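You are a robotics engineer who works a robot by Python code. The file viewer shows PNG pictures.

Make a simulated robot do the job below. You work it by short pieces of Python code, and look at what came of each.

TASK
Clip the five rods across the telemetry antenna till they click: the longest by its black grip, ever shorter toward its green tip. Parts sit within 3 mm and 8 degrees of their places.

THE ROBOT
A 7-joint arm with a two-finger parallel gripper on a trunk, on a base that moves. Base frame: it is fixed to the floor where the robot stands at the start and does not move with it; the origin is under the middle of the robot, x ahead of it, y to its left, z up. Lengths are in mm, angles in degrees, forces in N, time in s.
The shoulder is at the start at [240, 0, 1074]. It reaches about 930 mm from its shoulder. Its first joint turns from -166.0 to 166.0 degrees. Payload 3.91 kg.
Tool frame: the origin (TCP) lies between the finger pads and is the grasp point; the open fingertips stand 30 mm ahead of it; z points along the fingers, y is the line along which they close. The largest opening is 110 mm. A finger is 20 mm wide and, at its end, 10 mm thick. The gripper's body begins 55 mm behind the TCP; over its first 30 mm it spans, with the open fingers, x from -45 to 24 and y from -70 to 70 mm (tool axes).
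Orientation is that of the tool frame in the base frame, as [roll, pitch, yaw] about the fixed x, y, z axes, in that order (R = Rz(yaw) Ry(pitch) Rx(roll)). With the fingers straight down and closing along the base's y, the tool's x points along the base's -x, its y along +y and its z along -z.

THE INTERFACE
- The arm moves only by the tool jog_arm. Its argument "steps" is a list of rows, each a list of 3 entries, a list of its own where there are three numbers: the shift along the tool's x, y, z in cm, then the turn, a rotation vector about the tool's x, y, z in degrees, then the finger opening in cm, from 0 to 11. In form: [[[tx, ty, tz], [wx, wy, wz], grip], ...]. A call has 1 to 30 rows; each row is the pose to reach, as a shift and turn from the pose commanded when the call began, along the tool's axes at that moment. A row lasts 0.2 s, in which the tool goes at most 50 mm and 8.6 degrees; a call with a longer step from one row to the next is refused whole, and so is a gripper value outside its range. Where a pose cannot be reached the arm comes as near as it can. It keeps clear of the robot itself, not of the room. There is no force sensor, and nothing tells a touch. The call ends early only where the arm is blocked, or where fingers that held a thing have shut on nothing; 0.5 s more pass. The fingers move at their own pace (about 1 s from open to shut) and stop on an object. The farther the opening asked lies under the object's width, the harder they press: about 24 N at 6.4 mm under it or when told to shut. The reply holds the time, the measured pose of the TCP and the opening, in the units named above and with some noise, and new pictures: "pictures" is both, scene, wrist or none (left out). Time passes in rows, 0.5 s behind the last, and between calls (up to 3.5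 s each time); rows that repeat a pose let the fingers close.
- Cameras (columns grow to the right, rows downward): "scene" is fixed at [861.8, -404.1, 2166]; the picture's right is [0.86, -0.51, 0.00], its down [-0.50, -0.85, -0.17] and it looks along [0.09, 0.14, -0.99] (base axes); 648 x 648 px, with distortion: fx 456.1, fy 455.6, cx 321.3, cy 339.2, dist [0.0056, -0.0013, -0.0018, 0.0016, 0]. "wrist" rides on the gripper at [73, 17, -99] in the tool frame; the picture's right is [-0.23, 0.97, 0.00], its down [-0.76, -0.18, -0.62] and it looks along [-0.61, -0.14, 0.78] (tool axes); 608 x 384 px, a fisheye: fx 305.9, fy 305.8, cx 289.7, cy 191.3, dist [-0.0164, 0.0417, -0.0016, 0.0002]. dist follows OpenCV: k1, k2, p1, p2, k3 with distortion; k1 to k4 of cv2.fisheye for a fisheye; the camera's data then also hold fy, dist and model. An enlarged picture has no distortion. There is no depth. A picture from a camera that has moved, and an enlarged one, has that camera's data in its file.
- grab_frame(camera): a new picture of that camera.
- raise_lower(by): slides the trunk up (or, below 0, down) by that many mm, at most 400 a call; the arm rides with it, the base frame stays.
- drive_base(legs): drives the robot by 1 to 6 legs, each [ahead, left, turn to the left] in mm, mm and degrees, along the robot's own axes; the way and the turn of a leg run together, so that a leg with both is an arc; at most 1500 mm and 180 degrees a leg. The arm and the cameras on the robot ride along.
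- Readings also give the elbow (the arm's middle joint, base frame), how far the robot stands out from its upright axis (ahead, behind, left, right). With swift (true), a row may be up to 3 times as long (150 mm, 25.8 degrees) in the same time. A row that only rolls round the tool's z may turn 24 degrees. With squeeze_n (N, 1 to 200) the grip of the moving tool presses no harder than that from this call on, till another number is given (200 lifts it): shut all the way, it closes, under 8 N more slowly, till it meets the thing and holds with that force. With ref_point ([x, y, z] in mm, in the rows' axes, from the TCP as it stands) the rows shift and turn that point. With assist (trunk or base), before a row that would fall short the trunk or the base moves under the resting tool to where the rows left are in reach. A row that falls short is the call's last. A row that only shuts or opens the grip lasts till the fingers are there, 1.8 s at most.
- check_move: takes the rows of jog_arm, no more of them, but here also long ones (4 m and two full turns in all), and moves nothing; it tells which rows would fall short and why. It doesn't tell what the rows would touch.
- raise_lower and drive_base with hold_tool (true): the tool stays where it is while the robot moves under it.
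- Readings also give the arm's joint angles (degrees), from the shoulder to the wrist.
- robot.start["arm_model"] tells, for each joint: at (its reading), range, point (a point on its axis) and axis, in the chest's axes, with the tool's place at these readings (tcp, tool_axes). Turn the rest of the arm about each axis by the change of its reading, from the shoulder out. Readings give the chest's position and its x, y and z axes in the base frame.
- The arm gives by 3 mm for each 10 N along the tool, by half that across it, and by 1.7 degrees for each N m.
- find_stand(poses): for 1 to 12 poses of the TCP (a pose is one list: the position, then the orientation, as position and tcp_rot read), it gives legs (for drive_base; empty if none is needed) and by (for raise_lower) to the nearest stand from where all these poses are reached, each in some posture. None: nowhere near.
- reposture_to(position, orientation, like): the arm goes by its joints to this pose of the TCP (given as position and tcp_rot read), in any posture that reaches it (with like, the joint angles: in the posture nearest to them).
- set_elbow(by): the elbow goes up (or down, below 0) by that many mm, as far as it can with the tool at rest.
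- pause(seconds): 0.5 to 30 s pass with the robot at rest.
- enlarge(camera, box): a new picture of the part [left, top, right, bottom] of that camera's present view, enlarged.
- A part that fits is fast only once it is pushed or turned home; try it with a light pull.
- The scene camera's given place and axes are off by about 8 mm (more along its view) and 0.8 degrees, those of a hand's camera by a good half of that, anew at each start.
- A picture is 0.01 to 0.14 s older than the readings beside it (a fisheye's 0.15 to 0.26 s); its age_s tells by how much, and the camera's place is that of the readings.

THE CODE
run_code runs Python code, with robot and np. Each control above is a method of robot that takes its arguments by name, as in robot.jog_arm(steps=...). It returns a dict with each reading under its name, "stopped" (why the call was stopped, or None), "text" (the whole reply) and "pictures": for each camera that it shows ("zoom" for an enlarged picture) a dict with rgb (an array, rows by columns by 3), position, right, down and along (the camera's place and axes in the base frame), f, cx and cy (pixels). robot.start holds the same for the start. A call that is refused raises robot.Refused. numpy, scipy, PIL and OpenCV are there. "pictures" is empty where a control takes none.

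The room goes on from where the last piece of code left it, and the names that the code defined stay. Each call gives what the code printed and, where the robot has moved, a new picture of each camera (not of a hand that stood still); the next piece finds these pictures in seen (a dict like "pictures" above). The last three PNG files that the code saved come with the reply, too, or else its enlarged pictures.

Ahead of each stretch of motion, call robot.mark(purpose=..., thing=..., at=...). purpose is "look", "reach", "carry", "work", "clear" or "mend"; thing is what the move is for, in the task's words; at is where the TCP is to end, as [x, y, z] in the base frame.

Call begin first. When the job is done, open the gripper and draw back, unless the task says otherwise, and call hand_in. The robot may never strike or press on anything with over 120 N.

Request:
begin()

```text
The code runs in /workdir/runs/start0.
time_s: 0.0
position: [492.9, 172.5, 1023.5]
tcp_rot: [179.9, 0.1, -179.9]
finger_gap: 110.0
joint angles: [-105.0, 102.4, 65.8, 134.7, -116.0, -97.7, -34.1]
elbow: [180.5, 344.0, 1166.2]
trunk travel left (down, up): [-589.0, 94.0]
robot x, y, heading: [0.8, 5.5, 0.1]
stands out: [543.0, 340.0, 421.0, 340.0]
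chest position: [140.1, -0.1, 1073.0]
chest axes: [[1.0, 0.0, 0.0], [0.0, 1.0, 0.0], [0.0, 0.0, 1.0]]
at 0 s; pictures: scene, wrist
```

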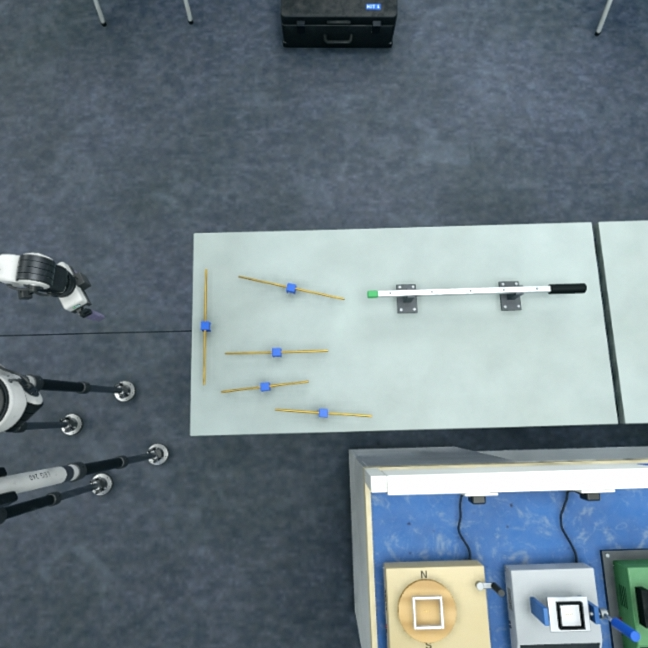

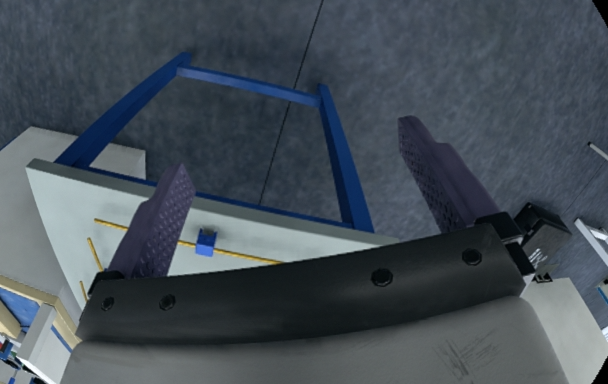

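```python
import json
s=robot.start
print({k:v for k,v in s.items() if k not in('pictures',)})
for k,p in s['pictures'].items():
    print(k,{a:b for a,b in p.items() if a!='rgb'})
from PIL import Image
z1=robot.enlarge(camera='scene',box=[180,240,400,440])
z2=robot.enlarge(camera='scene',box=[360,240,480,360])
z3=robot.enlarge(camera='scene',box=[475,230,595,350])
print(z1['text'])
```

```text
{'stopped': None, 'text': 'time_s: 0.0\nposition: [492.9, 172.5, 1023.5]\ntcp_rot: [179.9, 0.1, -179.9]\nfinger_gap: 110.0\njoint angles: [-105.0, 102.4, 65.8, 134.7, -116.0, -97.7, -34.1]\nelbow: [180.5, 344.0, 1166.2]\ntrunk travel left (down, up): [-589.0, 94.0]\nrobot x, y, heading: [0.8, 5.5, 0.1]\nstands out: [543.0, 340.0, 421.0, 340.0]\nchest position: [140.1, -0.1, 1073.0]\nchest axes: [[1.0, 0.0, 0.0], [0.0, 1.0, 0.0], [0.0, 0.0, 1.0]]', 'time_s': 0.0, 'position': [492.9, 172.5, 1023.5], 'tcp_rot': [179.9, 0.1, -179.9], 'finger_gap': 110.0, 'joint angles': [-105.0, 102.4, 65.8, 134.7, -116.0, -97.7, -34.1], 'elbow': [180.5, 344.0, 1166.2], 'trunk travel left (down, up)': [-589.0, 94.0], 'robot x, y, heading': [0.8, 5.5, 0.1], 'stands out': [543.0, 340.0, 421.0, 340.0], 'chest position': [140.1, -0.1, 1073.0], 'chest axes': [[1.0, 0.0, 0.0], [0.0, 1.0, 0.0], [0.0, 0.0, 1.0]], 'arm_model': {'at': [-105.01, 102.42, 65.82, 134.67, -115.98, -97.66, -34.12], 'range': [[-164.0, 164.0], [-66.0, 124.0], [-147.0, 147.0], [2.0, 147.0], [-164.0, 164.0], [-115.0, 115.0], [-172.0, 172.0]], 'point': [[100.0, 0.0, 100.0], [100.0, 0.0, 0.0], [72.7, 101.9, 23.2], [40.9, 344.9, 91.5], [151.5, 308.3, 122.2], [352.4, 172.3, 154.8], [352.4, 172.3, 84.8]], 'axis': [[0.0, 0.0, -1.0], [0.9659, 0.2589, 0.0], [-0.2529, 0.9433, 0.215], [0.3448, 0.2955, -0.891], [0.8207, -0.5556, 0.1333], [-0.5606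, -0.8281, 0.0], [-0.0001, 0.0, -1.0]], 'slides': [False, False, False, False, False, False, False], 'tcp': [352.4, 172.3, -50.2], 'tool_axes': [[-1.0, -0.0003, 0.0001], [-0.0003, 1.0, 0.0], [-0.0001, 0.0, -1.0]]}}
scene {'position': array([ 861.8, -404.1, 2166. ]), 'right': array([ 0.8606, -0.5093,  0.    ]), 'down': array([-0.502 , -0.8484, -0.1679]), 'along': array([ 0.0855,  0.1445, -0.9858]), 'f': 456.1, 'cx': 321.3, 'cy': 339.2, 'fy': 455.6, 'dist': array([ 0.0056, -0.0013, -0.0018,  0.0016,  0.    ]), 'model': 'radial', 'age_s': 0.106}
wrist {'position': array([ 418.1,  189.5, 1122.5]), 'right': array([0.2269, 0.9739, 0.0011]), 'down': array([ 0.7612, -0.178 ,  0.6236]), 'along': array([ 0.6075, -0.1407, -0.7817]), 'f': 305.9, 'cx': 289.7, 'cy': 191.3, 'fy': 305.8, 'dist': array([-0.0164,  0.0417, -0.0016,  0.0002]), 'model': 'fisheye', 'age_s': 0.223}
2.94 times; it has an f, cx and cy of its own
at 0 s; pictures: 002_zoom.png, 003_zoom.png, 004_zoom.png
```

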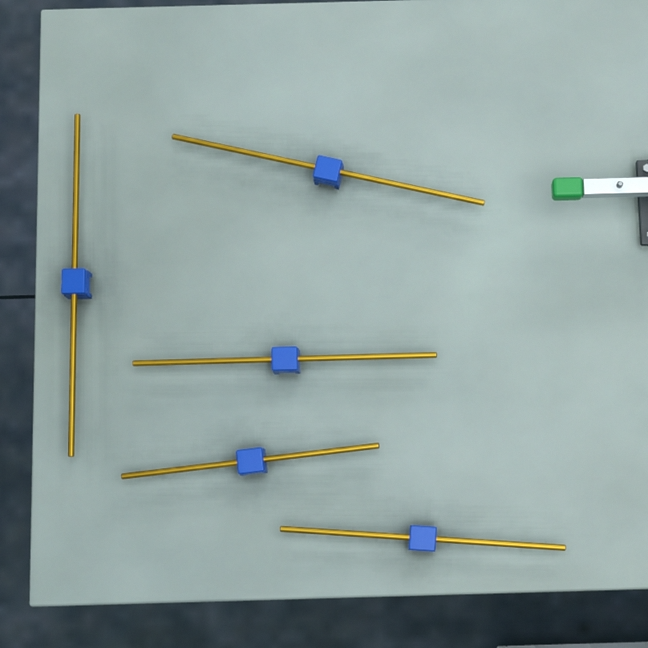

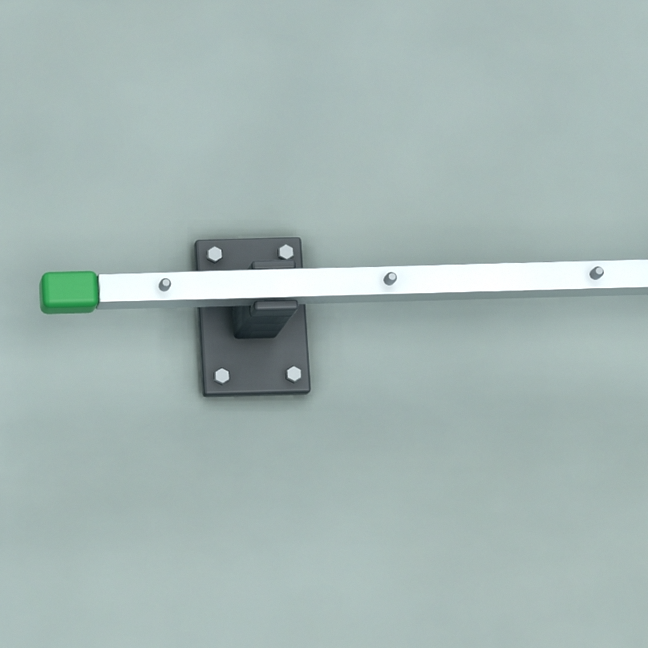

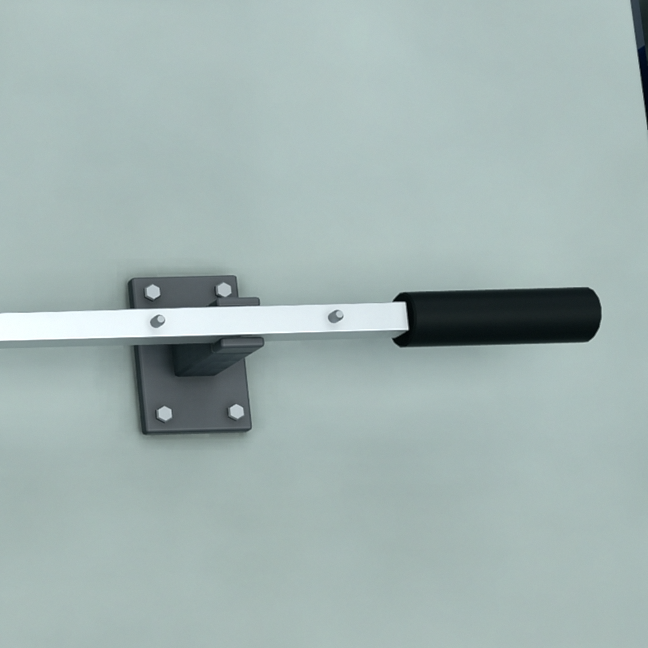

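```python
def zoom(cam,cx,cy,h):
    r=robot.enlarge(camera=cam,box=[cx-h,cy-h,cx+h,cy+h]); return r['pictures']['zoom']
cl=[(206,326),(291.5,288.5),(277,352),(265.5,386.5),(323.5,413)]
Z=[zoom('scene',int(x),int(y),20) for x,y in cl]
print({a:b for a,b in Z[0].items() if a!='rgb'}, Z[0]['rgb'].shape)
im=np.vstack([np.hstack([z['rgb'] for z in Z[:3]]),np.hstack([z['rgb'] for z in Z[3:]]+[Z[0]['rgb']*0])])
Image.fromarray(im).resize((1458,972)).save('a.png')
w=zoom('wrist',205,243,35)
print({a:b for a,b in w.items() if a!='rgb'}, w['rgb'].shape)
Image.fromarray(w['rgb']).save('b.png')
```

```text
{'position': array([ 861.8, -404.1, 2166. ]), 'right': array([ 0.8606, -0.5093,  0.    ]), 'down': array([-0.502 , -0.8484, -0.1679]), 'along': array([ 0.0855,  0.1445, -0.9858]), 'f': 7002.2, 'cx': 2095.3, 'cy': 526.0, 'age_s': 0.106} (648, 648, 3)
{'position': array([ 418.1,  189.5, 1122.5]), 'right': array([0.2269, 0.9739, 0.0011]), 'down': array([ 0.7612, -0.178 ,  0.6236]), 'along': array([ 0.6075, -0.1407, -0.7817]), 'f': 2268.1, 'cx': 972.6, 'cy': -108.1, 'age_s': 0.223} (608, 608, 3)
at 0 s; pictures: a.png, b.png
```

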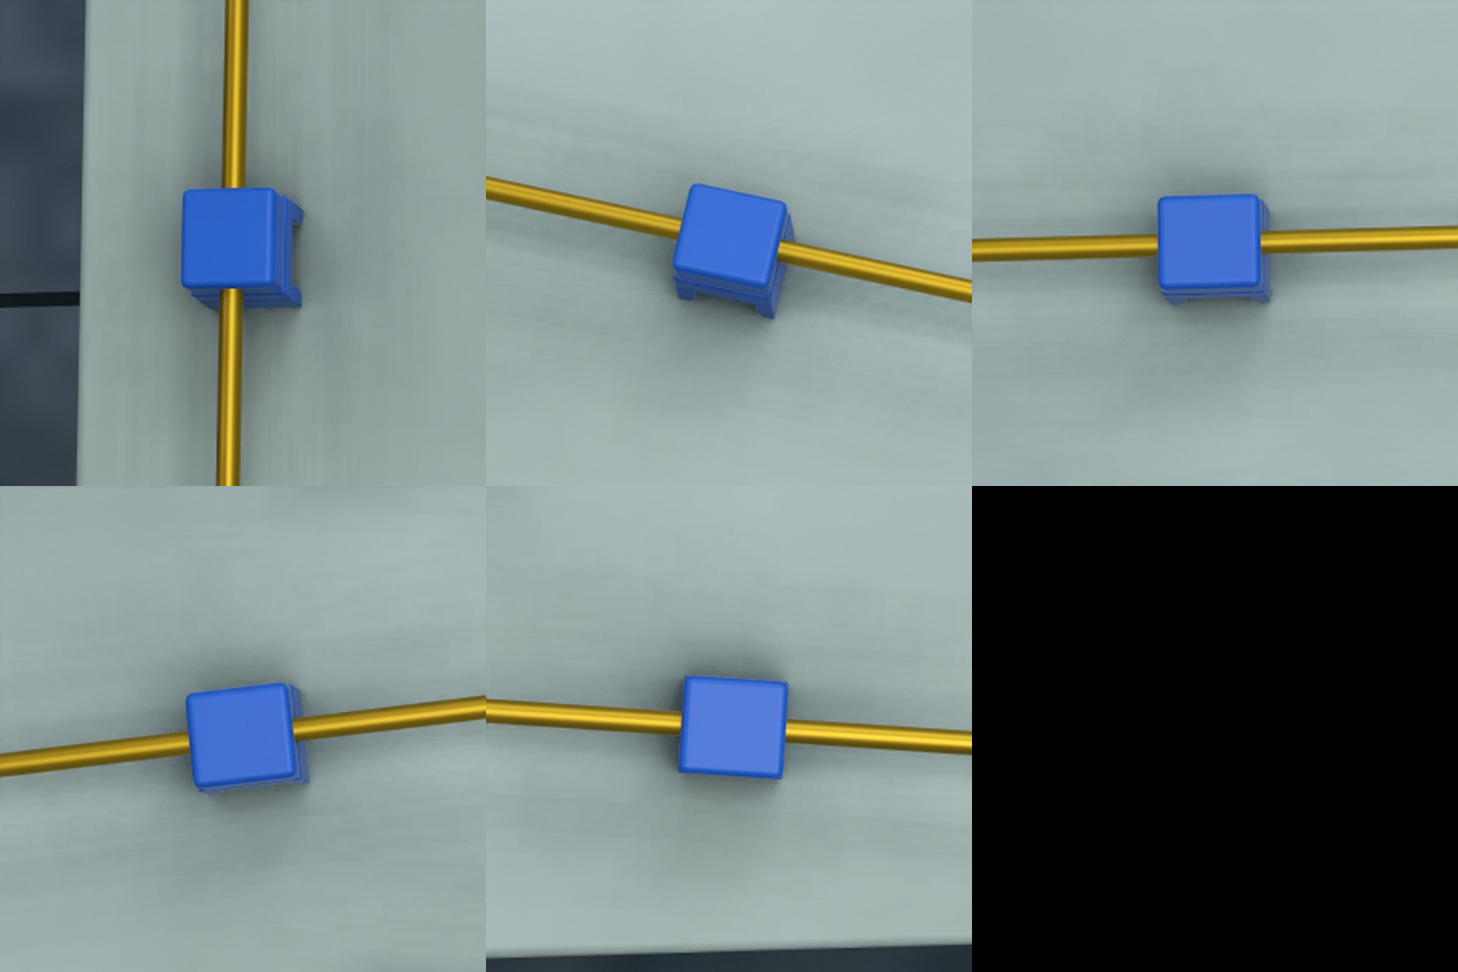

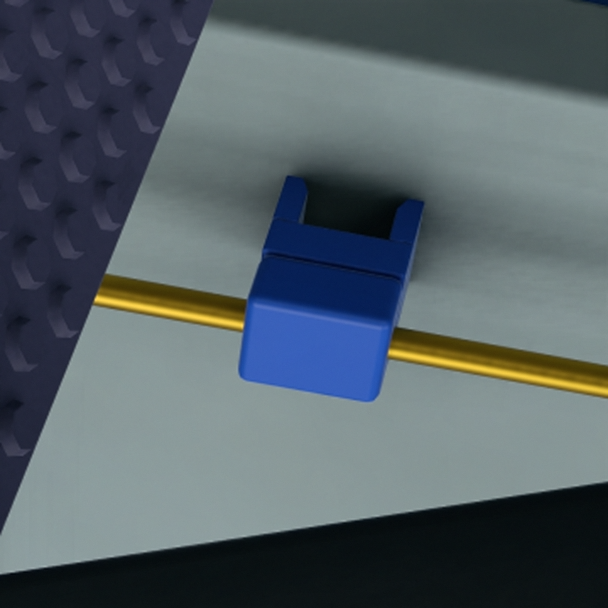

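```python
import cv2
from scipy.spatial.transform import Rotation as Rot
def ray(p,u,v):
    f=p['f']; fy=p.get('fy',f)
    if 'dist' in p and p.get('model'):
        K=np.array([[f,0,p['cx']],[0,fy,p['cy']],[0,0,1.]])
        pt=np.array([[[u,v]]],float)
        if p['model']=='fisheye': x,y=cv2.fisheye.undistortPoints(pt,K,np.array(p['dist'],float))[0,0]
        else: x,y=cv2.undistortPoints(pt,K,np.array(p['dist'],float))[0,0]
    else: x=(u-p['cx'])/f; y=(v-p['cy'])/fy
    d=x*np.array(p['right'])+y*np.array(p['down'])+np.array(p['along'])
    return np.array(p['position'],float), d/np.linalg.norm(d)
def onz(p,u,v,z):
    o,d=ray(p,u,v); return o+d*(z-o[2])/d[2]
def proj(p,X):
    X=np.atleast_2d(np.array(X,float))-p['position']
    c=np.stack([X@p['right'],X@p['down'],X@p['along']],1)
    f=p['f']; fy=p.get('fy',f)
    if 'dist' in p and p.get('model'):
        K=np.array([[f,0,p['cx']],[0,fy,p['cy']],[0,0,1.]])
        if p['model']=='fisheye': return cv2.fisheye.projectPoints(c[None],np.zeros(3),np.zeros(3),K,np.array(p['dist'],float))[0][0]
        return cv2.projectPoints(c,np.zeros(3),np.zeros(3),K,np.array(p['dist'],float))[0][:,0]
    return np.stack([c[:,0]/c[:,2]*f+p['cx'],c[:,1]/c[:,2]*fy+p['cy']],1)
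def tri(rays):
    A=np.zeros((3,3));b=np.zeros(3)
    for o,d in rays:
        M=np.eye(3)-np.outer(d,d);A+=M;b+=M@o
    X=np.linalg.solve(A,b)
    return X,[np.linalg.norm(np.cross(X-o,d)) for o,d in rays]
np.set_printoptions(precision=1,suppress=True)
k=648/486
print(tri([ray(Z[0],229*k,238*k),ray(w,313,350)]))
S0=s['pictures']['scene'];W0=s['pictures']['wrist']
# table corner near
print(tri([ray(S0,190.5,435.5),ray(W0,27,166)]))
print(tri([ray(S0,204.2,384.5),ray(W0,95,220)]))
print(tri([ray(S0,204.2,270),ray(W0,95,220)]))
wz=robot.enlarge(camera='wrist',box=[0,120,300,310])['pictures']['zoom']
Image.fromarray(wz['rgb']).save('a.png')
zz=zoom('scene',80,300,60);Image.fromarray(zz['rgb']).save('b.png')
zz2=zoom('scene',100,420,100);Image.fromarray(zz2['rgb']).save('c.png')
```

```text
(array([702.8,  -0.9, 852.5]), [np.float64(1.786583337512368), np.float64(1.7865833375124875)])
(array([ 510.5, -256.3,  816.3]), [np.float64(3.0223664869779383), np.float64(3.022366486978007)])
(array([ 618.6, -152.1,  846.7]), [np.float64(1.503672165595087), np.float64(1.5036721655950351)])
(array([666.6,  34.7, 966.9]), [np.float64(136.5055348058065), np.float64(136.50553480580678)])
at 0 s; pictures: a.png, b.png, c.png
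```

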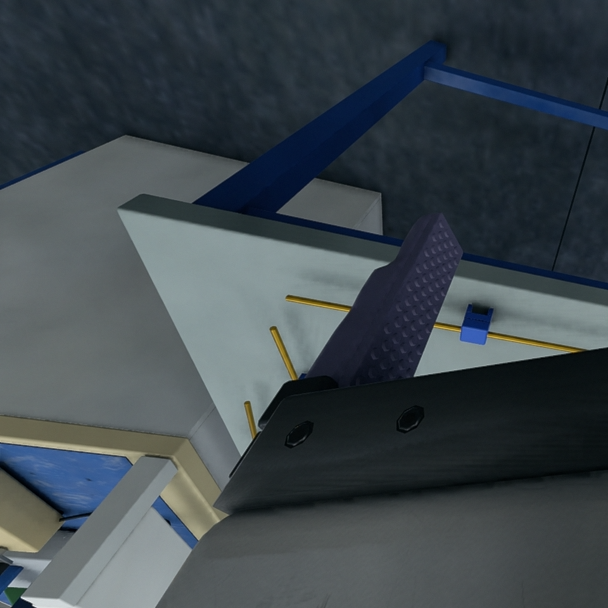

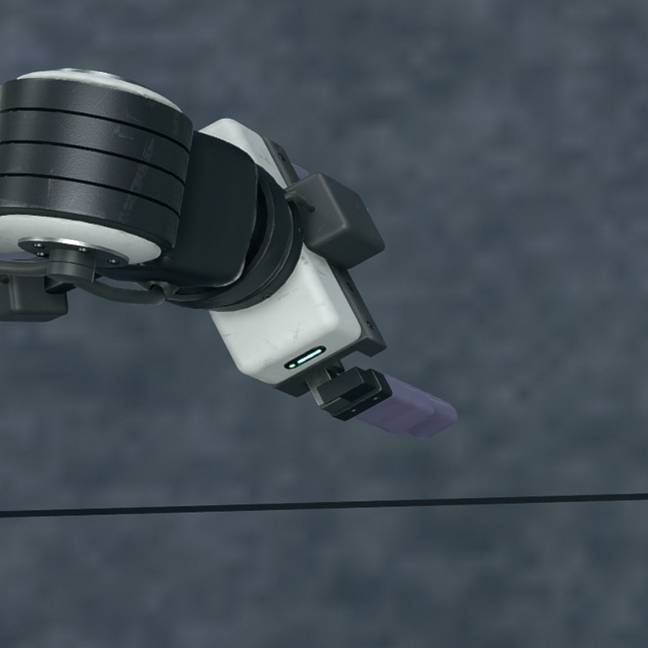

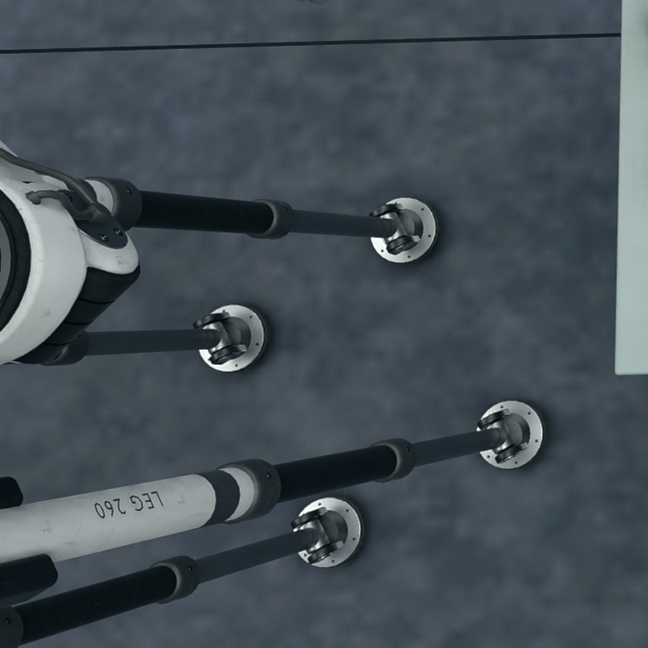

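```python
ZT=816
for n,(u,v,z) in dict(tTL=(193.5,233.5,ZT),tBL=(190.5,435.5,ZT),tTR=(591,222.5,ZT),tBR=(617,424,ZT),
  green=(372,294,900),grip=(586,288,900),caseL=(283,47,0),caseR=(392,47,0),caseTop=(281,18,300),leg1=(104,24,0),leg2=(191,22,0),leg3=(597,33,0),
  f1=(125,391,0),f2=(72,424,0),f3=(158,454,0),f4=(101,484,0),bench=(349,450,0)).items():
    print(n,onz(S0,u,v,z))
P1=z1['pictures']['zoom'];P2=z2['pictures']['zoom'];P3=z3['pictures']['zoom']
ends=[((77.5,114),(71,457)),((172,136.5),(484.5,203.5)),((133,363.5),(437,355)),((121.5,476.5),(379.5,445.5)),((280,529),(566,548))]
for (a,b),z,c in zip(ends,Z,[(229,238),(730-486,233),(1209-972,241),(242,735-486),(733-486,727-486)]):
    A=onz(P1,*a,845);B=onz(P1,*b,845)
    print(A,B,np.linalg.norm(A-B).round(1),np.degrees(np.arctan2(*(B-A)[1::-1])).round(1),onz(z,c[0]*k,c[1]*k,852))
for p,u,v in [(P2,165,285),(P2,390,278),(P2,597,272),(P3,158,320),(P3,336,316)]:
    print(onz(p,u,v,900))
Zs=[zoom('scene',407,297,20),zoom('scene',511,295,20),zoom('scene',380,294,20),zoom('scene',545,290,20)]
im=np.vstack([np.hstack([z['rgb'] for z in Zs[:2]]),np.hstack([z['rgb'] for z in Zs[2:]])])
Image.fromarray(im).save('a.png')
Image.fromarray(robot.enlarge(camera='scene',box=[0,0,648,648])['pictures']['zoom']['rgb']).resize((1296,1296)).save('b.png')
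Image.fromarray(robot.enlarge(camera='wrist',box=[400,120,608,384])['pictures']['zoom']['rgb']).save('c.png')
```

```text
tTL [805.6 285.5 816. ]
tBL [ 507.5 -257.2  816. ]
tTR [1890.9 -317.1  816. ]
tBR [1588.2 -858.2  816. ]
green [1163.3 -179.4  900. ]
grip [1697.4 -476.3  900. ]
caseL [1683.2 1392.1    0. ]
caseR [2187.  1092.2    0. ]
caseTop [1637.6 1281.6  300. ]
leg1 [ 915.2 2010.2    0. ]
leg2 [1328.7 1780.7    0. ]
leg3 [3177.5  597.5    0. ]
f1 [123.1 171.8   0. ]
f2 [-159.2  159.8    0. ]
f3 [ 124.5 -166.3    0. ]
f4 [-161.6 -152.8    0. ]
bench [ 894.5 -600.1    0. ]
[786.9 152.  845. ] [ 615.6 -154.2  845. ] 350.9 -119.2 [701.7  -2.2 852. ]
[858.7  81.6 845. ] [1097.3 -141.5  845. ] 326.6 -43.1 [978.5 -30.1 852. ]
[ 712.3 -103.8  845. ] [ 976.5 -250.3  845. ] 302.1 -29.0 [ 844.5 -177.2  852. ]
[ 649.2 -196.2  845. ] [ 881.9 -298.7  845. ] 254.3 -23.8 [ 765.9 -247.8  852. ]
[ 757.6 -319.4  845. ] [ 987.5 -476.6  845. ] 278.5 -34.4 [ 872.4 -397.7  852. ]
[1210.5 -203.4  900. ]
[1315.3 -261.   900. ]
[1411.7 -314.3  900. ]
[1494.8 -360.2  900. ]
[1577.4 -406.5  900. ]
at 0 s; pictures: a.png, b.png, c.png
```

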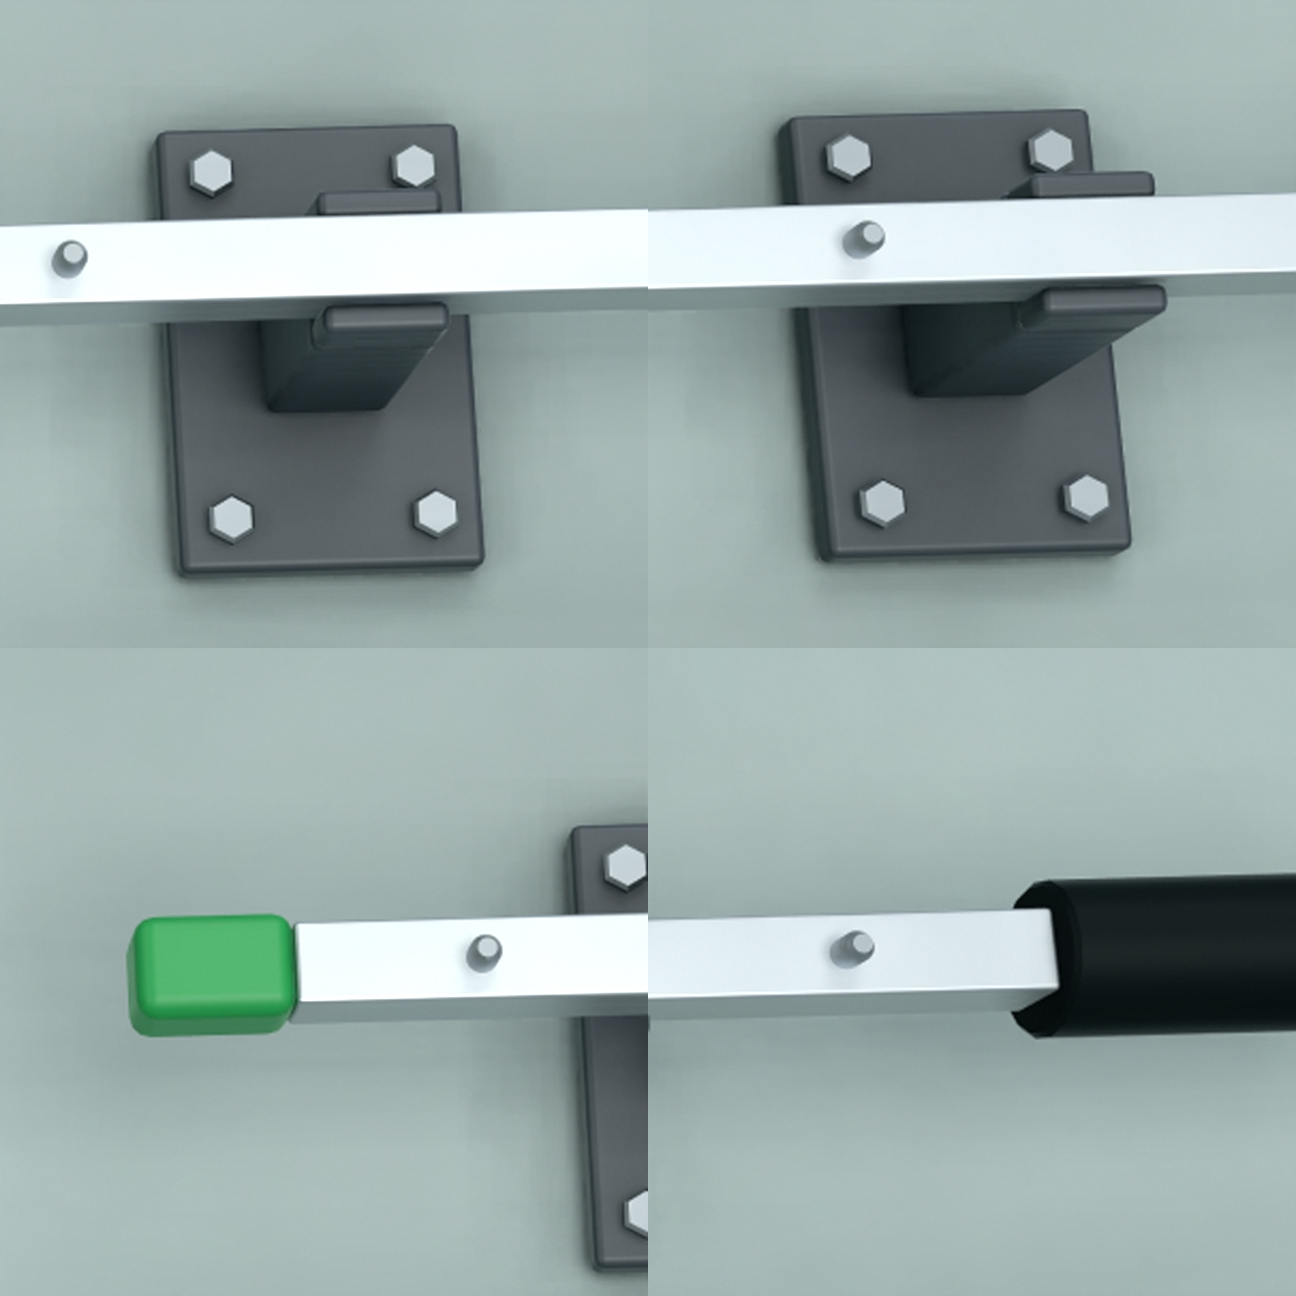

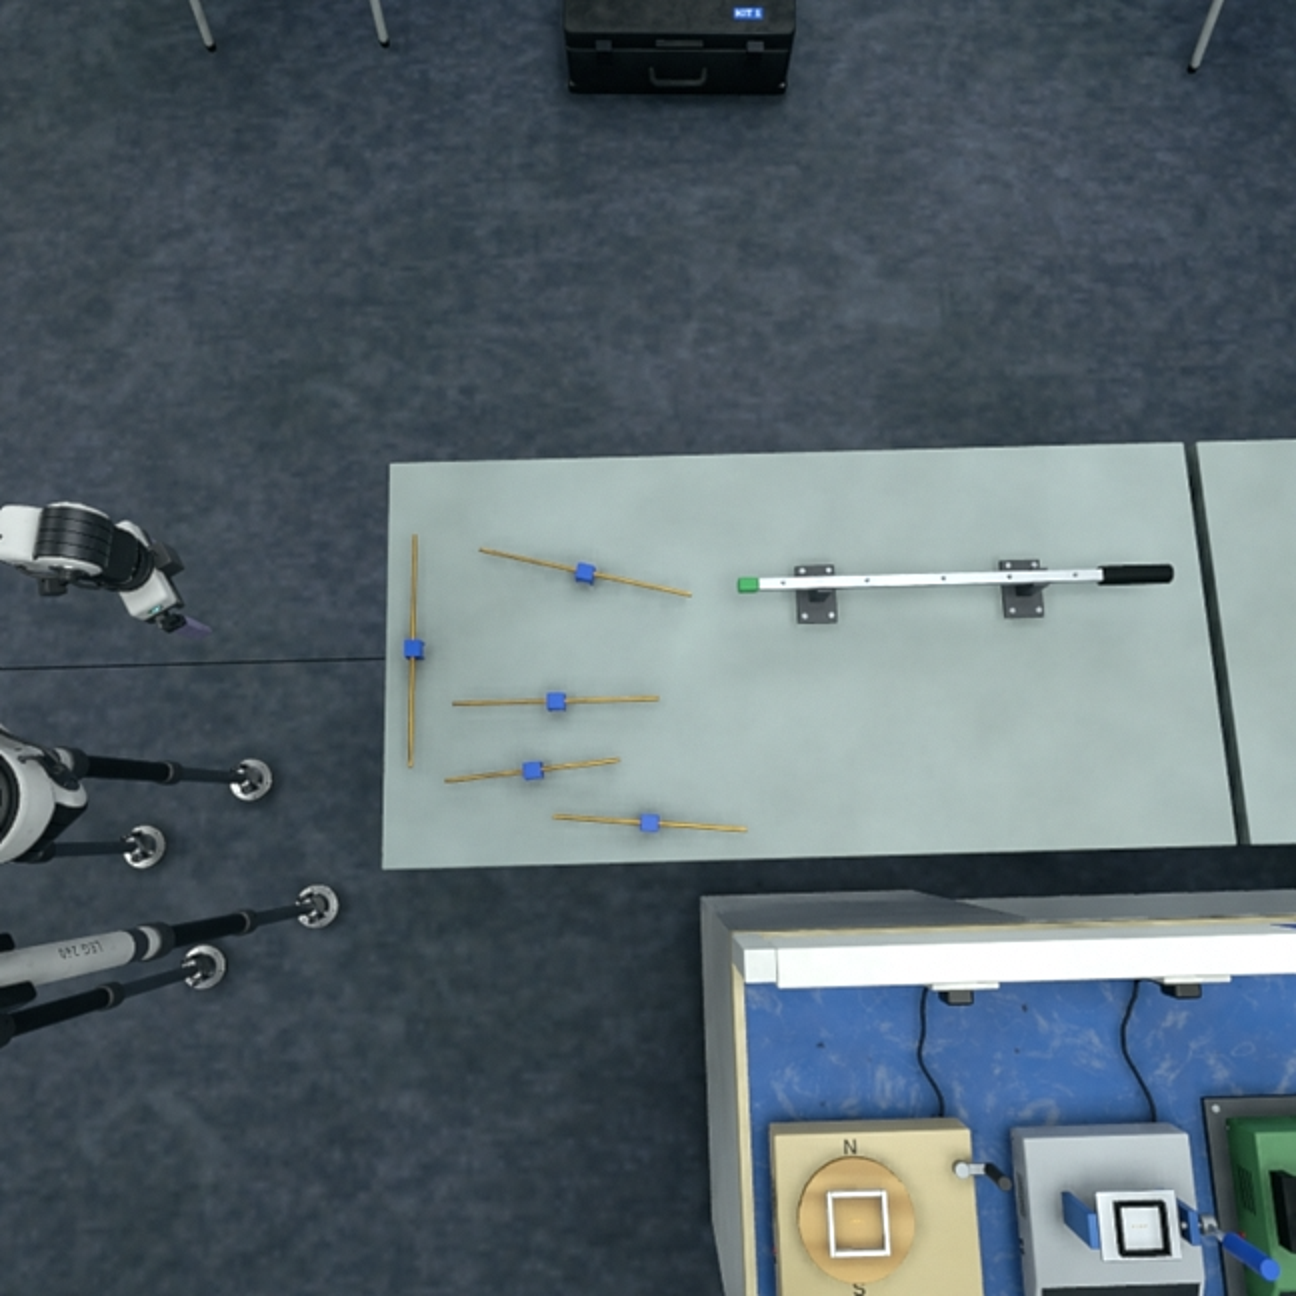

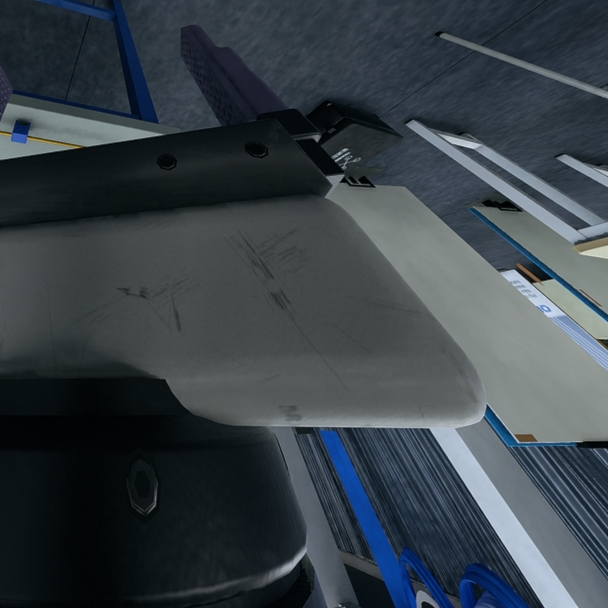

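```python
O=np.array([805.6,285.5]);ang=np.radians(-29.05)
U=np.array([np.cos(ang),np.sin(ang)]);V=np.array([np.sin(ang),-np.cos(ang)])
def uv(p): d=np.array(p)[:2]-O; return np.array([d@U,d@V])
def xy(u,v): return O+u*U+v*V
clips={'A':(701.7,-2.2,-119.2),'B':(978.5,-30.1,-43.1),'C':(844.5,-177.2,-29.0),'D':(872.4,-397.7,-34.4),'E':(765.9,-247.8,-23.8)}
pins0=[(1577.4,-406.5),(1494.8,-360.2),(1411.7,-314.3),(1315.3,-261),(1210.5,-203.4)]
poses=[[x,y,866,180,0,a] for x,y,a in clips.values()]+[[x,y,940,180,0,61] for x,y in pins0]
def fs(ps):
    try:
        r=robot.find_stand(poses=ps)
    except Exception as e:
        print('ERR',e); return
    print(r['text'])
    return r
r=fs(poses)
print(r.keys())
r2=fs(poses[1:])
r3=fs([poses[3],poses[8]])
r4=fs([poses[0]])
```

```text
legs: [[1200.0, 375.0, 0.0], [0.0, 0.0, -90.0]]
by: 0.0
dict_keys(['stopped', 'text', 'legs', 'by', 'pictures'])
legs: [[1200.0, 375.0, 0.0], [0.0, 0.0, -90.0]]
by: 0.0
legs: [[1200.0, 375.0, 0.0], [0.0, 0.0, -90.0]]
by: 0.0
legs: []
by: 0.0
at 0 s; pictures: scene, wrist
```

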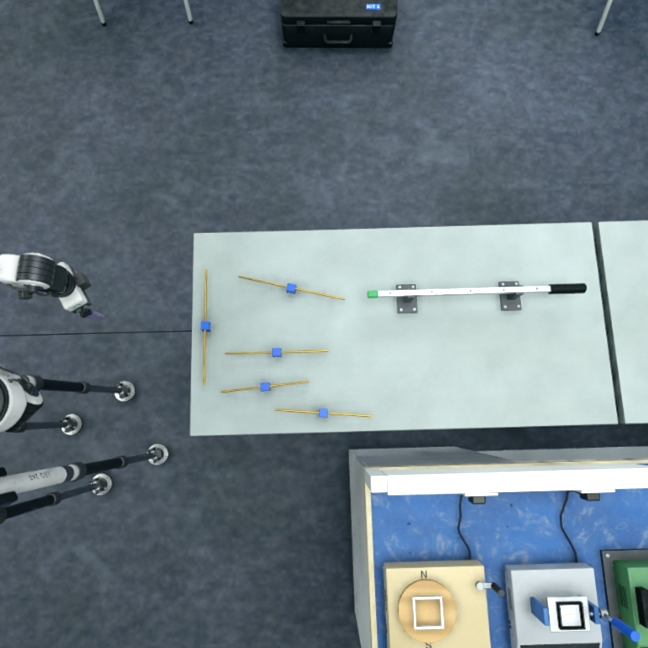

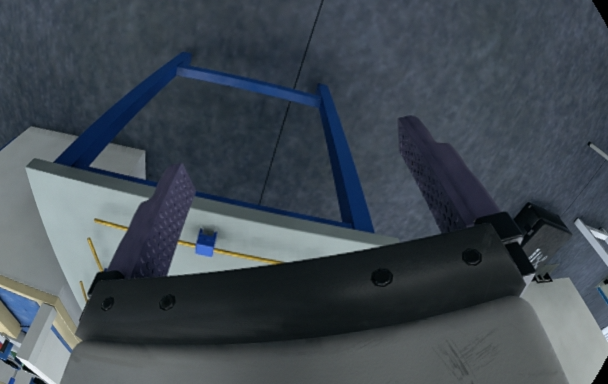

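```python
fl=zoom('wrist',175,185,32);fr=zoom('wrist',418,138,32);fsn=zoom('scene',92,313,16)
def Rm(rpy): return Rot.from_euler('xyz',rpy,degrees=True).as_matrix()
Pc=np.array([492.5,172.3,1023.3]);Rc=Rm([180,0,180])
def draw(p,pts,col=(255,0,0),img=None,r=3):
    im=p['rgb'].copy() if img is None else img
    for u,v in proj(p,pts):
        if abs(u)<5000 and abs(v)<5000: cv2.circle(im,(int(round(u)),int(round(v))),r,col,-1)
    return im
tips=[Pc+Rc@np.array([x,y,30]) for x in(-10,10) for y in(-65,-55,55,65)]
Image.fromarray(np.hstack([(np.clip(draw(q,tips)*1.8,0,255)).astype(np.uint8) for q in(fl,fr)])).save('a.png')
Image.fromarray(draw(fsn,tips)).save('b.png')
for u_,v_ in [(500,600),(700,640),(600,690)]:
    r=fs([[*xy(u_,v_),866,180,0,-29],poses[5]])
    if r and r['legs']: print(uv(r['legs'][0]))
```

```text
legs: [[1200.0, 375.0, 0.0], [0.0, 0.0, -90.0]]
by: 0.0
[ 301.3 -269.8]
legs: None
by: None
legs: None
by: None
at 0 s; pictures: scene, wrist, a.png, b.png
```

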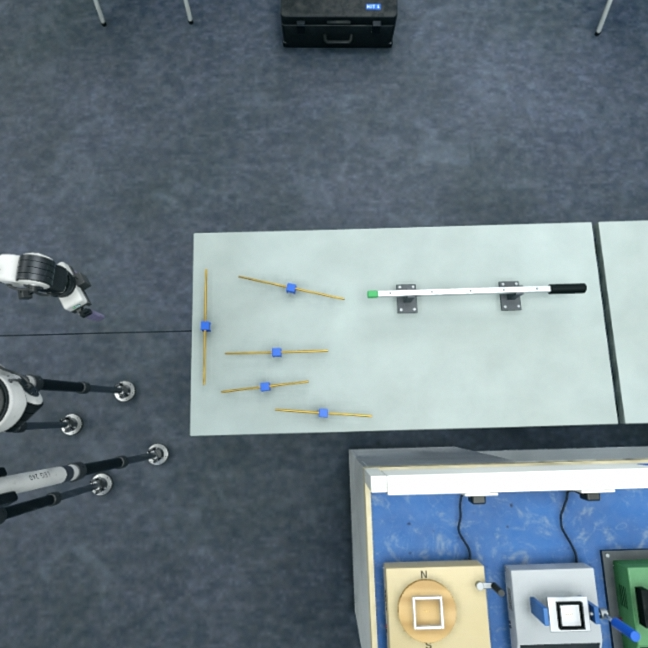

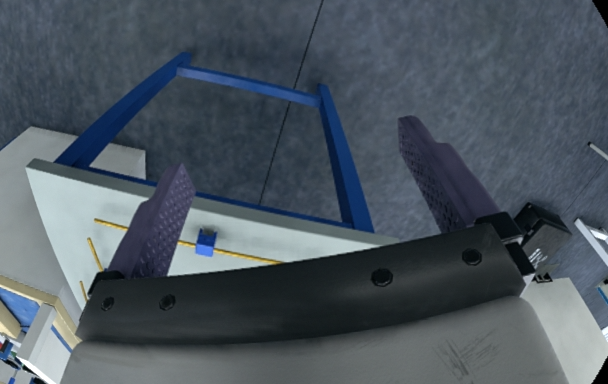

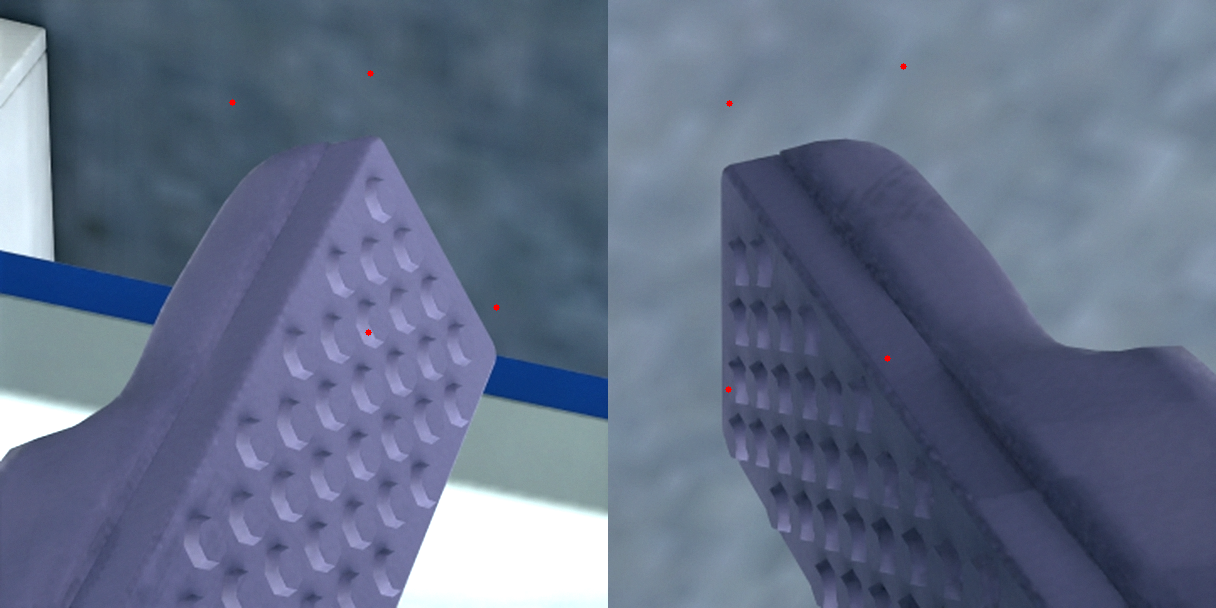

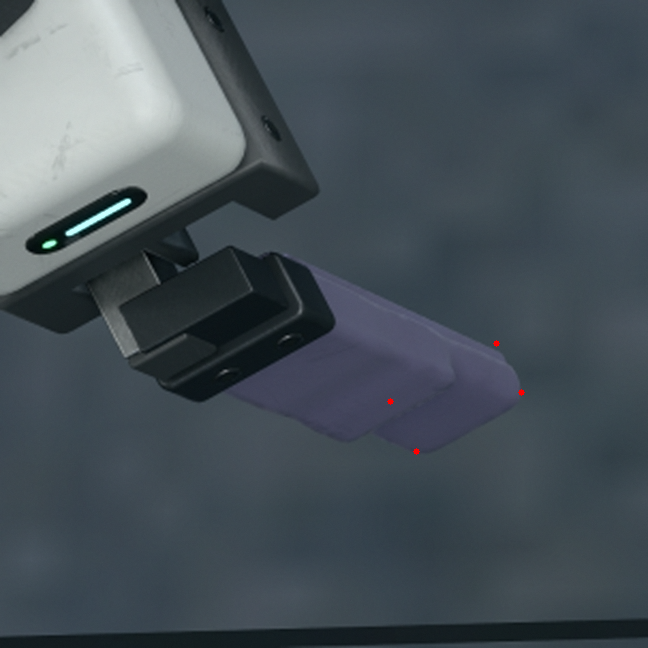

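```python
from scipy.spatial.transform import Slerp
from scipy.optimize import least_squares
cmdP=Pc.copy();cmdR=Rc.copy();cmdG=11.0
def Ryaw(a): return Rm([180,0,a])
def show(r):
    print({k:r.get(k) for k in('stopped','time_s','position','tcp_rot','finger_gap','joint angles','elbow','robot x, y, heading','chest position')})
def rows_of(poses):
    return [[[round(float(x),4) for x in cmdR.T@(P-cmdP)/10],[round(float(x),4) for x in Rot.from_matrix(cmdR.T@R).as_rotvec(degrees=True)],round(float(g),3)] for P,R,g in poses]
def run(poses,**kw):
    global cmdP,cmdR,cmdG,last
    r=robot.jog_arm(steps=rows_of(poses),**kw)
    cmdP,cmdR,cmdG=np.array(poses[-1][0],float),poses[-1][1],poses[-1][2]
    last=r;show(r)
    if r['stopped']: print(r['text'])
    print('cmd',cmdP,'err',np.array(r['position'])-cmdP,Rot.from_matrix(Rm(r['tcp_rot'])@cmdR.T).as_rotvec(degrees=True))
    return r
def bez(ctrl,t):
    p=[np.array(c,float)[None]*np.ones((len(t),1)) for c in ctrl]
    while len(p)>1: p=[a*(1-t[:,None])+b*t[:,None] for a,b in zip(p,p[1:])]
    return p[0]
def ease(t,a=0.25):
    t=np.clip(t,0,1);v=1/(1-a)
    return np.where(t<a,v*t*t/(2*a),np.where(t>1-a,1-v*(1-t)**2/(2*a),v*(t-a/2)))
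def plan(ctrl,R=None,g=None,vmax=44,wmax=8.3,rwin=(0,1),gwin=(0,.7),nmin=2):
    R=cmdR if R is None else R; g=cmdG if g is None else g
    c=bez([cmdP]+list(ctrl),np.linspace(0,1,400)); L=np.r_[0,np.cumsum(np.linalg.norm(np.diff(c,axis=0),axis=1))]
    rv=Rot.from_matrix(cmdR.T@R).as_rotvec()
    for n in range(nmin,31):
        t=np.arange(n+1)/n; sarc=ease(t)*L[-1]
        P=np.stack([np.interp(sarc,L,c[:,i]) for i in range(3)],1)
        fr=ease((t-rwin[0])/(rwin[1]-rwin[0]),0.15)
        if np.linalg.norm(np.diff(P,axis=0),axis=1).max()<=vmax and np.diff(fr).max()*np.degrees(np.linalg.norm(rv))<=wmax: break
    else: raise Exception('too long')
    fg=np.clip((t-gwin[0])/(gwin[1]-gwin[0]),0,1)
    return [(P[i],cmdR@Rot.from_rotvec(rv*fr[i]).as_matrix(),cmdG+(g-cmdG)*fg[i]) for i in range(1,n+1)]
tgt=np.array([702,-2,930.])
pl=plan([tgt+[0,0,70],tgt],Ryaw(-119.2),5.5)
ck=robot.check_move(steps=rows_of(pl));print(len(pl),ck['text'])
```

```text
10 every row is in reach
at 0 s; pictures: scene, wrist
```

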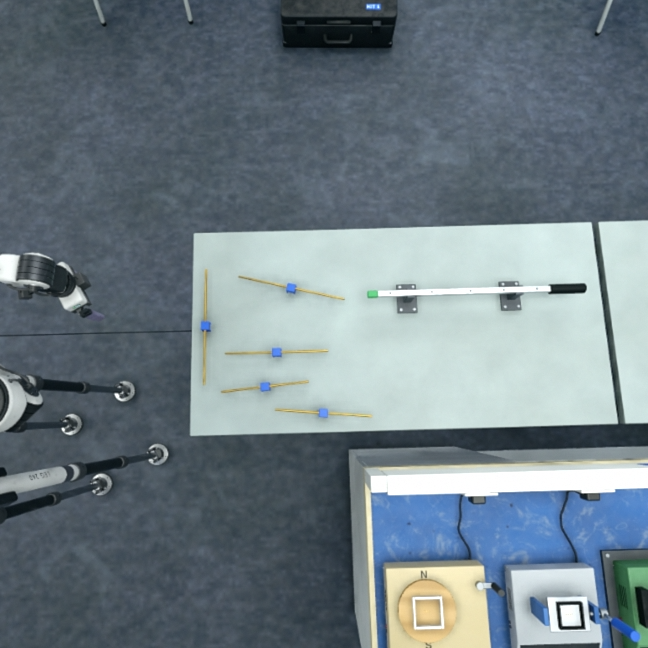

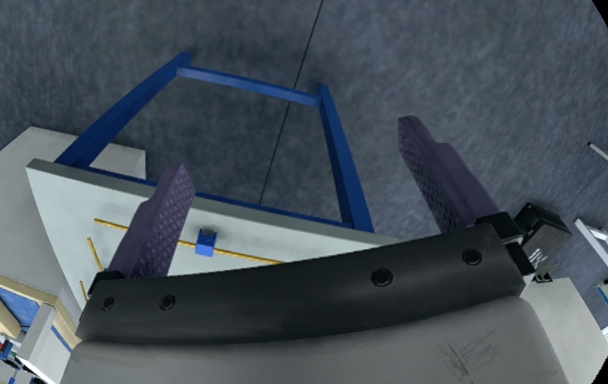

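```python
REF={}
def zat(cam,pic,X,h):
    u,v=proj(pic,X)[0]; return zoom(cam,int(round(u)),int(round(v)),h)
for i,p in enumerate(pins0): REF['pin%d'%i]=zat('scene',S0,[*p,900],16)
rodends={}
for n,(a,b) in zip('ABCED',ends):
    for j,e in enumerate((a,b)):
        X=onz(P1,*e,845);rodends[n+str(j)]=X;REF[n+str(j)]=zat('scene',S0,X,16)
for n,(u,v) in dict(tTL=(193,233),tBL=(190,435),tTR=(591,222),tBR=(617,424)).items(): REF[n]=zoom('scene',u,v,16)
for n,z in zip('ABCED',Z): REF[n]=z
WS={'A':w,'A1':zoom('wrist',95,220,25),'tBL':zoom('wrist',30,166,25),'C0':zoom('wrist',89,239,25),'E0':zoom('wrist',82,283,25),'foot1':zoom('wrist',186,60,25),'foot2':zoom('wrist',324,92,25)}
def campose(n=12):
    rs=[robot.grab_frame(camera='wrist') for _ in range(n)]
    return rs
rs=campose()
print(rs[0].keys())
print(np.array([r['pictures']['wrist']['position'] for r in rs]))
print(np.array([r['pictures']['wrist']['along'] for r in rs])*1000)
robot.mark(purpose='reach',thing='longest rod',at=[702,-2,866])
r=run(pl,pictures='both')
```

```text
dict_keys(['stopped', 'text', 'taken', 'pictures'])
[[ 418.1  189.5 1122.5]
 [ 418.1  189.5 1122.5]
 [ 418.1  189.5 1122.5]
 [ 418.1  189.5 1122.5]
 [ 418.1  189.5 1122.5]
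 [ 418.1  189.5 1122.5]
 [ 418.1  189.5 1122.5]
 [ 418.1  189.5 1122.5]
 [ 418.1  189.5 1122.5]
 [ 418.1  189.5 1122.5]
 [ 418.1  189.5 1122.5]
 [ 418.1  189.5 1122.5]]
[[ 607.5 -140.7 -781.7]
 [ 607.5 -140.7 -781.7]
 [ 607.5 -140.7 -781.7]
 [ 607.5 -140.7 -781.7]
 [ 607.5 -140.7 -781.7]
 [ 607.5 -140.7 -781.7]
 [ 607.5 -140.7 -781.7]
 [ 607.5 -140.7 -781.7]
 [ 607.5 -140.7 -781.7]
 [ 607.5 -140.7 -781.7]
 [ 607.5 -140.7 -781.7]
 [ 607.5 -140.7 -781.7]]
{'stopped': None, 'time_s': 2.5, 'position': [703.1, -1.3, 929.3], 'tcp_rot': [179.7, -0.1, -119.4], 'finger_gap': 55.1, 'joint angles': [-55.8, 106.8, 92.2, 110.5, -105.3, -82.4, -114.0], 'elbow': [463.8, 268.2, 1174.0], 'robot x, y, heading': [0.8, 5.5, 0.1], 'chest position': [140.4, -0.5, 1072.0]}
cmd [702.  -2. 930.] err [ 1.1  0.7 -0.7] [ 0.1  0.3 -0.2]
at 2 s; pictures: scene, wrist, 056_zoom.png, 057_zoom.png, 058_zoom.png
```

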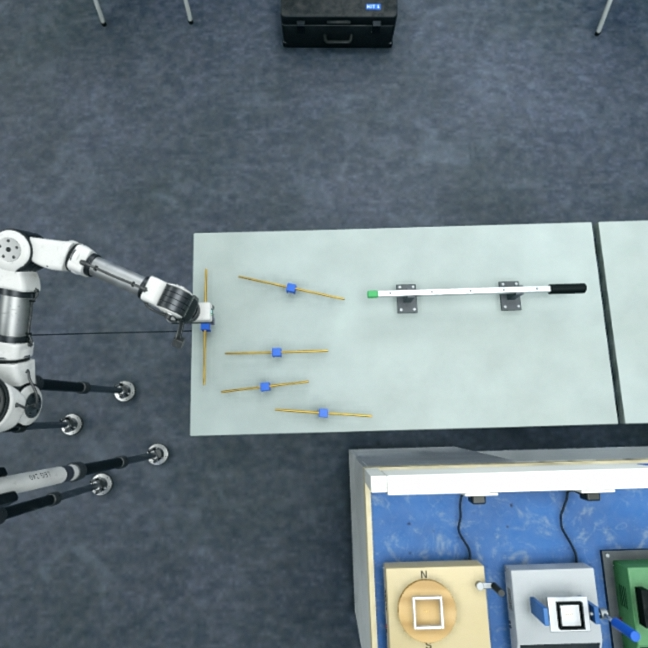

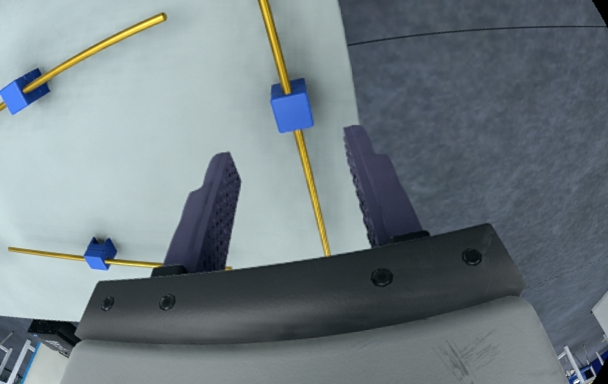

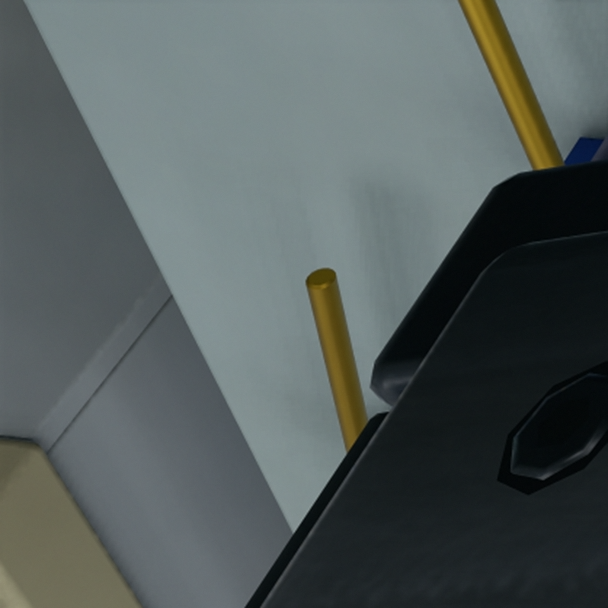

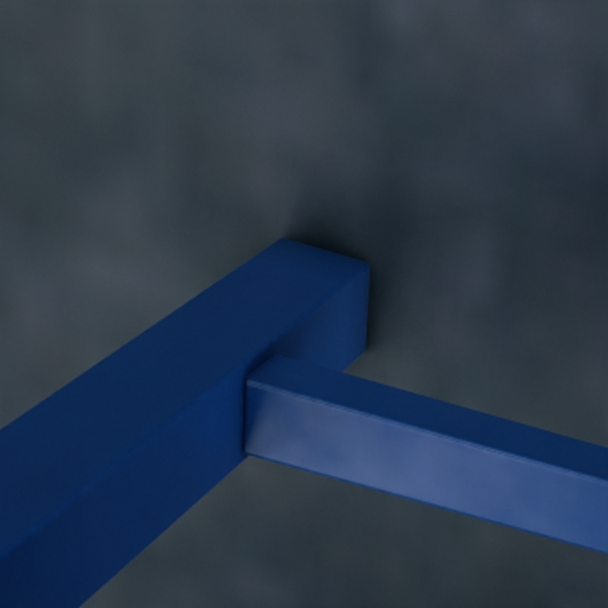

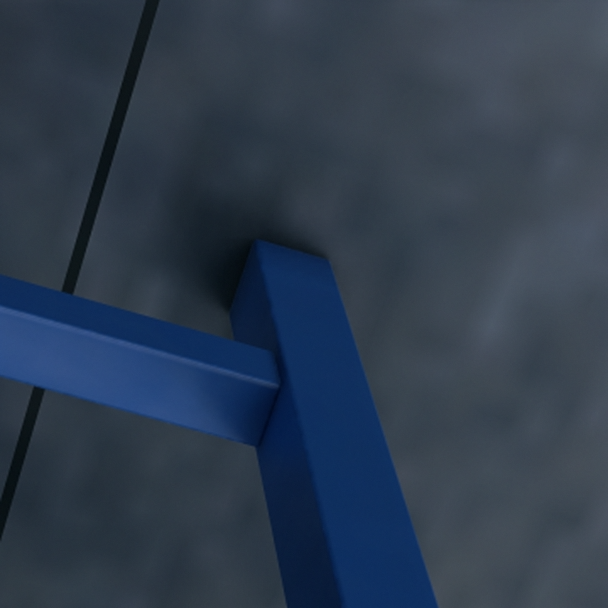

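```python
W1=seen['wrist']
print({a:b for a,b in W1.items() if a!='rgb'}); print(r['pictures']['wrist']['position'])
H1={'A':zoom('wrist',292,106,40),'C':zoom('wrist',32,91,32),'B':zoom('wrist',100,253,28),'C0':zoom('wrist',160,24,24),'B1':zoom('wrist',22,250,22),'fl':zoom('wrist',222,175,32),'fr':zoom('wrist',360,148,32)}
print(H1['A']['position'])
def sheet(ims,name,nc=3,gain=1):
    h=max(i.shape[0] for i in ims);w_=max(i.shape[1] for i in ims)
    nr=(len(ims)+nc-1)//nc;out=np.zeros((h*nr,w_*nc,3),np.uint8)
    for n,i in enumerate(ims): out[n//nc*h:n//nc*h+i.shape[0],n%nc*w_:n%nc*w_+i.shape[1]]=np.clip(i*float(gain),0,255)
    Image.fromarray(out).save(name)
sheet([H1[n]['rgb'] for n in('A','C','B','C0')],'a.png',2)
sheet([H1[n]['rgb'] for n in('fl','fr','B1')]+[WS['A']['rgb']],'b.png',2,1.3)
sheet([WS[n]['rgb'] for n in('A1','tBL','C0','E0')],'c.png',2)
```

```text
{'position': array([ 652.6,  -56.5, 1029.3]), 'right': array([-0.7,  0.7,  0. ]), 'down': array([0.5, 0.6, 0.6]), 'along': array([ 0.4,  0.5, -0.8]), 'f': 305.9, 'cx': 289.7, 'cy': 191.3, 'fy': 305.8, 'dist': array([-0.,  0., -0.,  0.]), 'model': 'fisheye', 'age_s': 0.227}
[ 652.6  -56.5 1029.3]
[ 652.6  -56.5 1029.3]
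at 2 s; pictures: a.png, b.png, c.png
```

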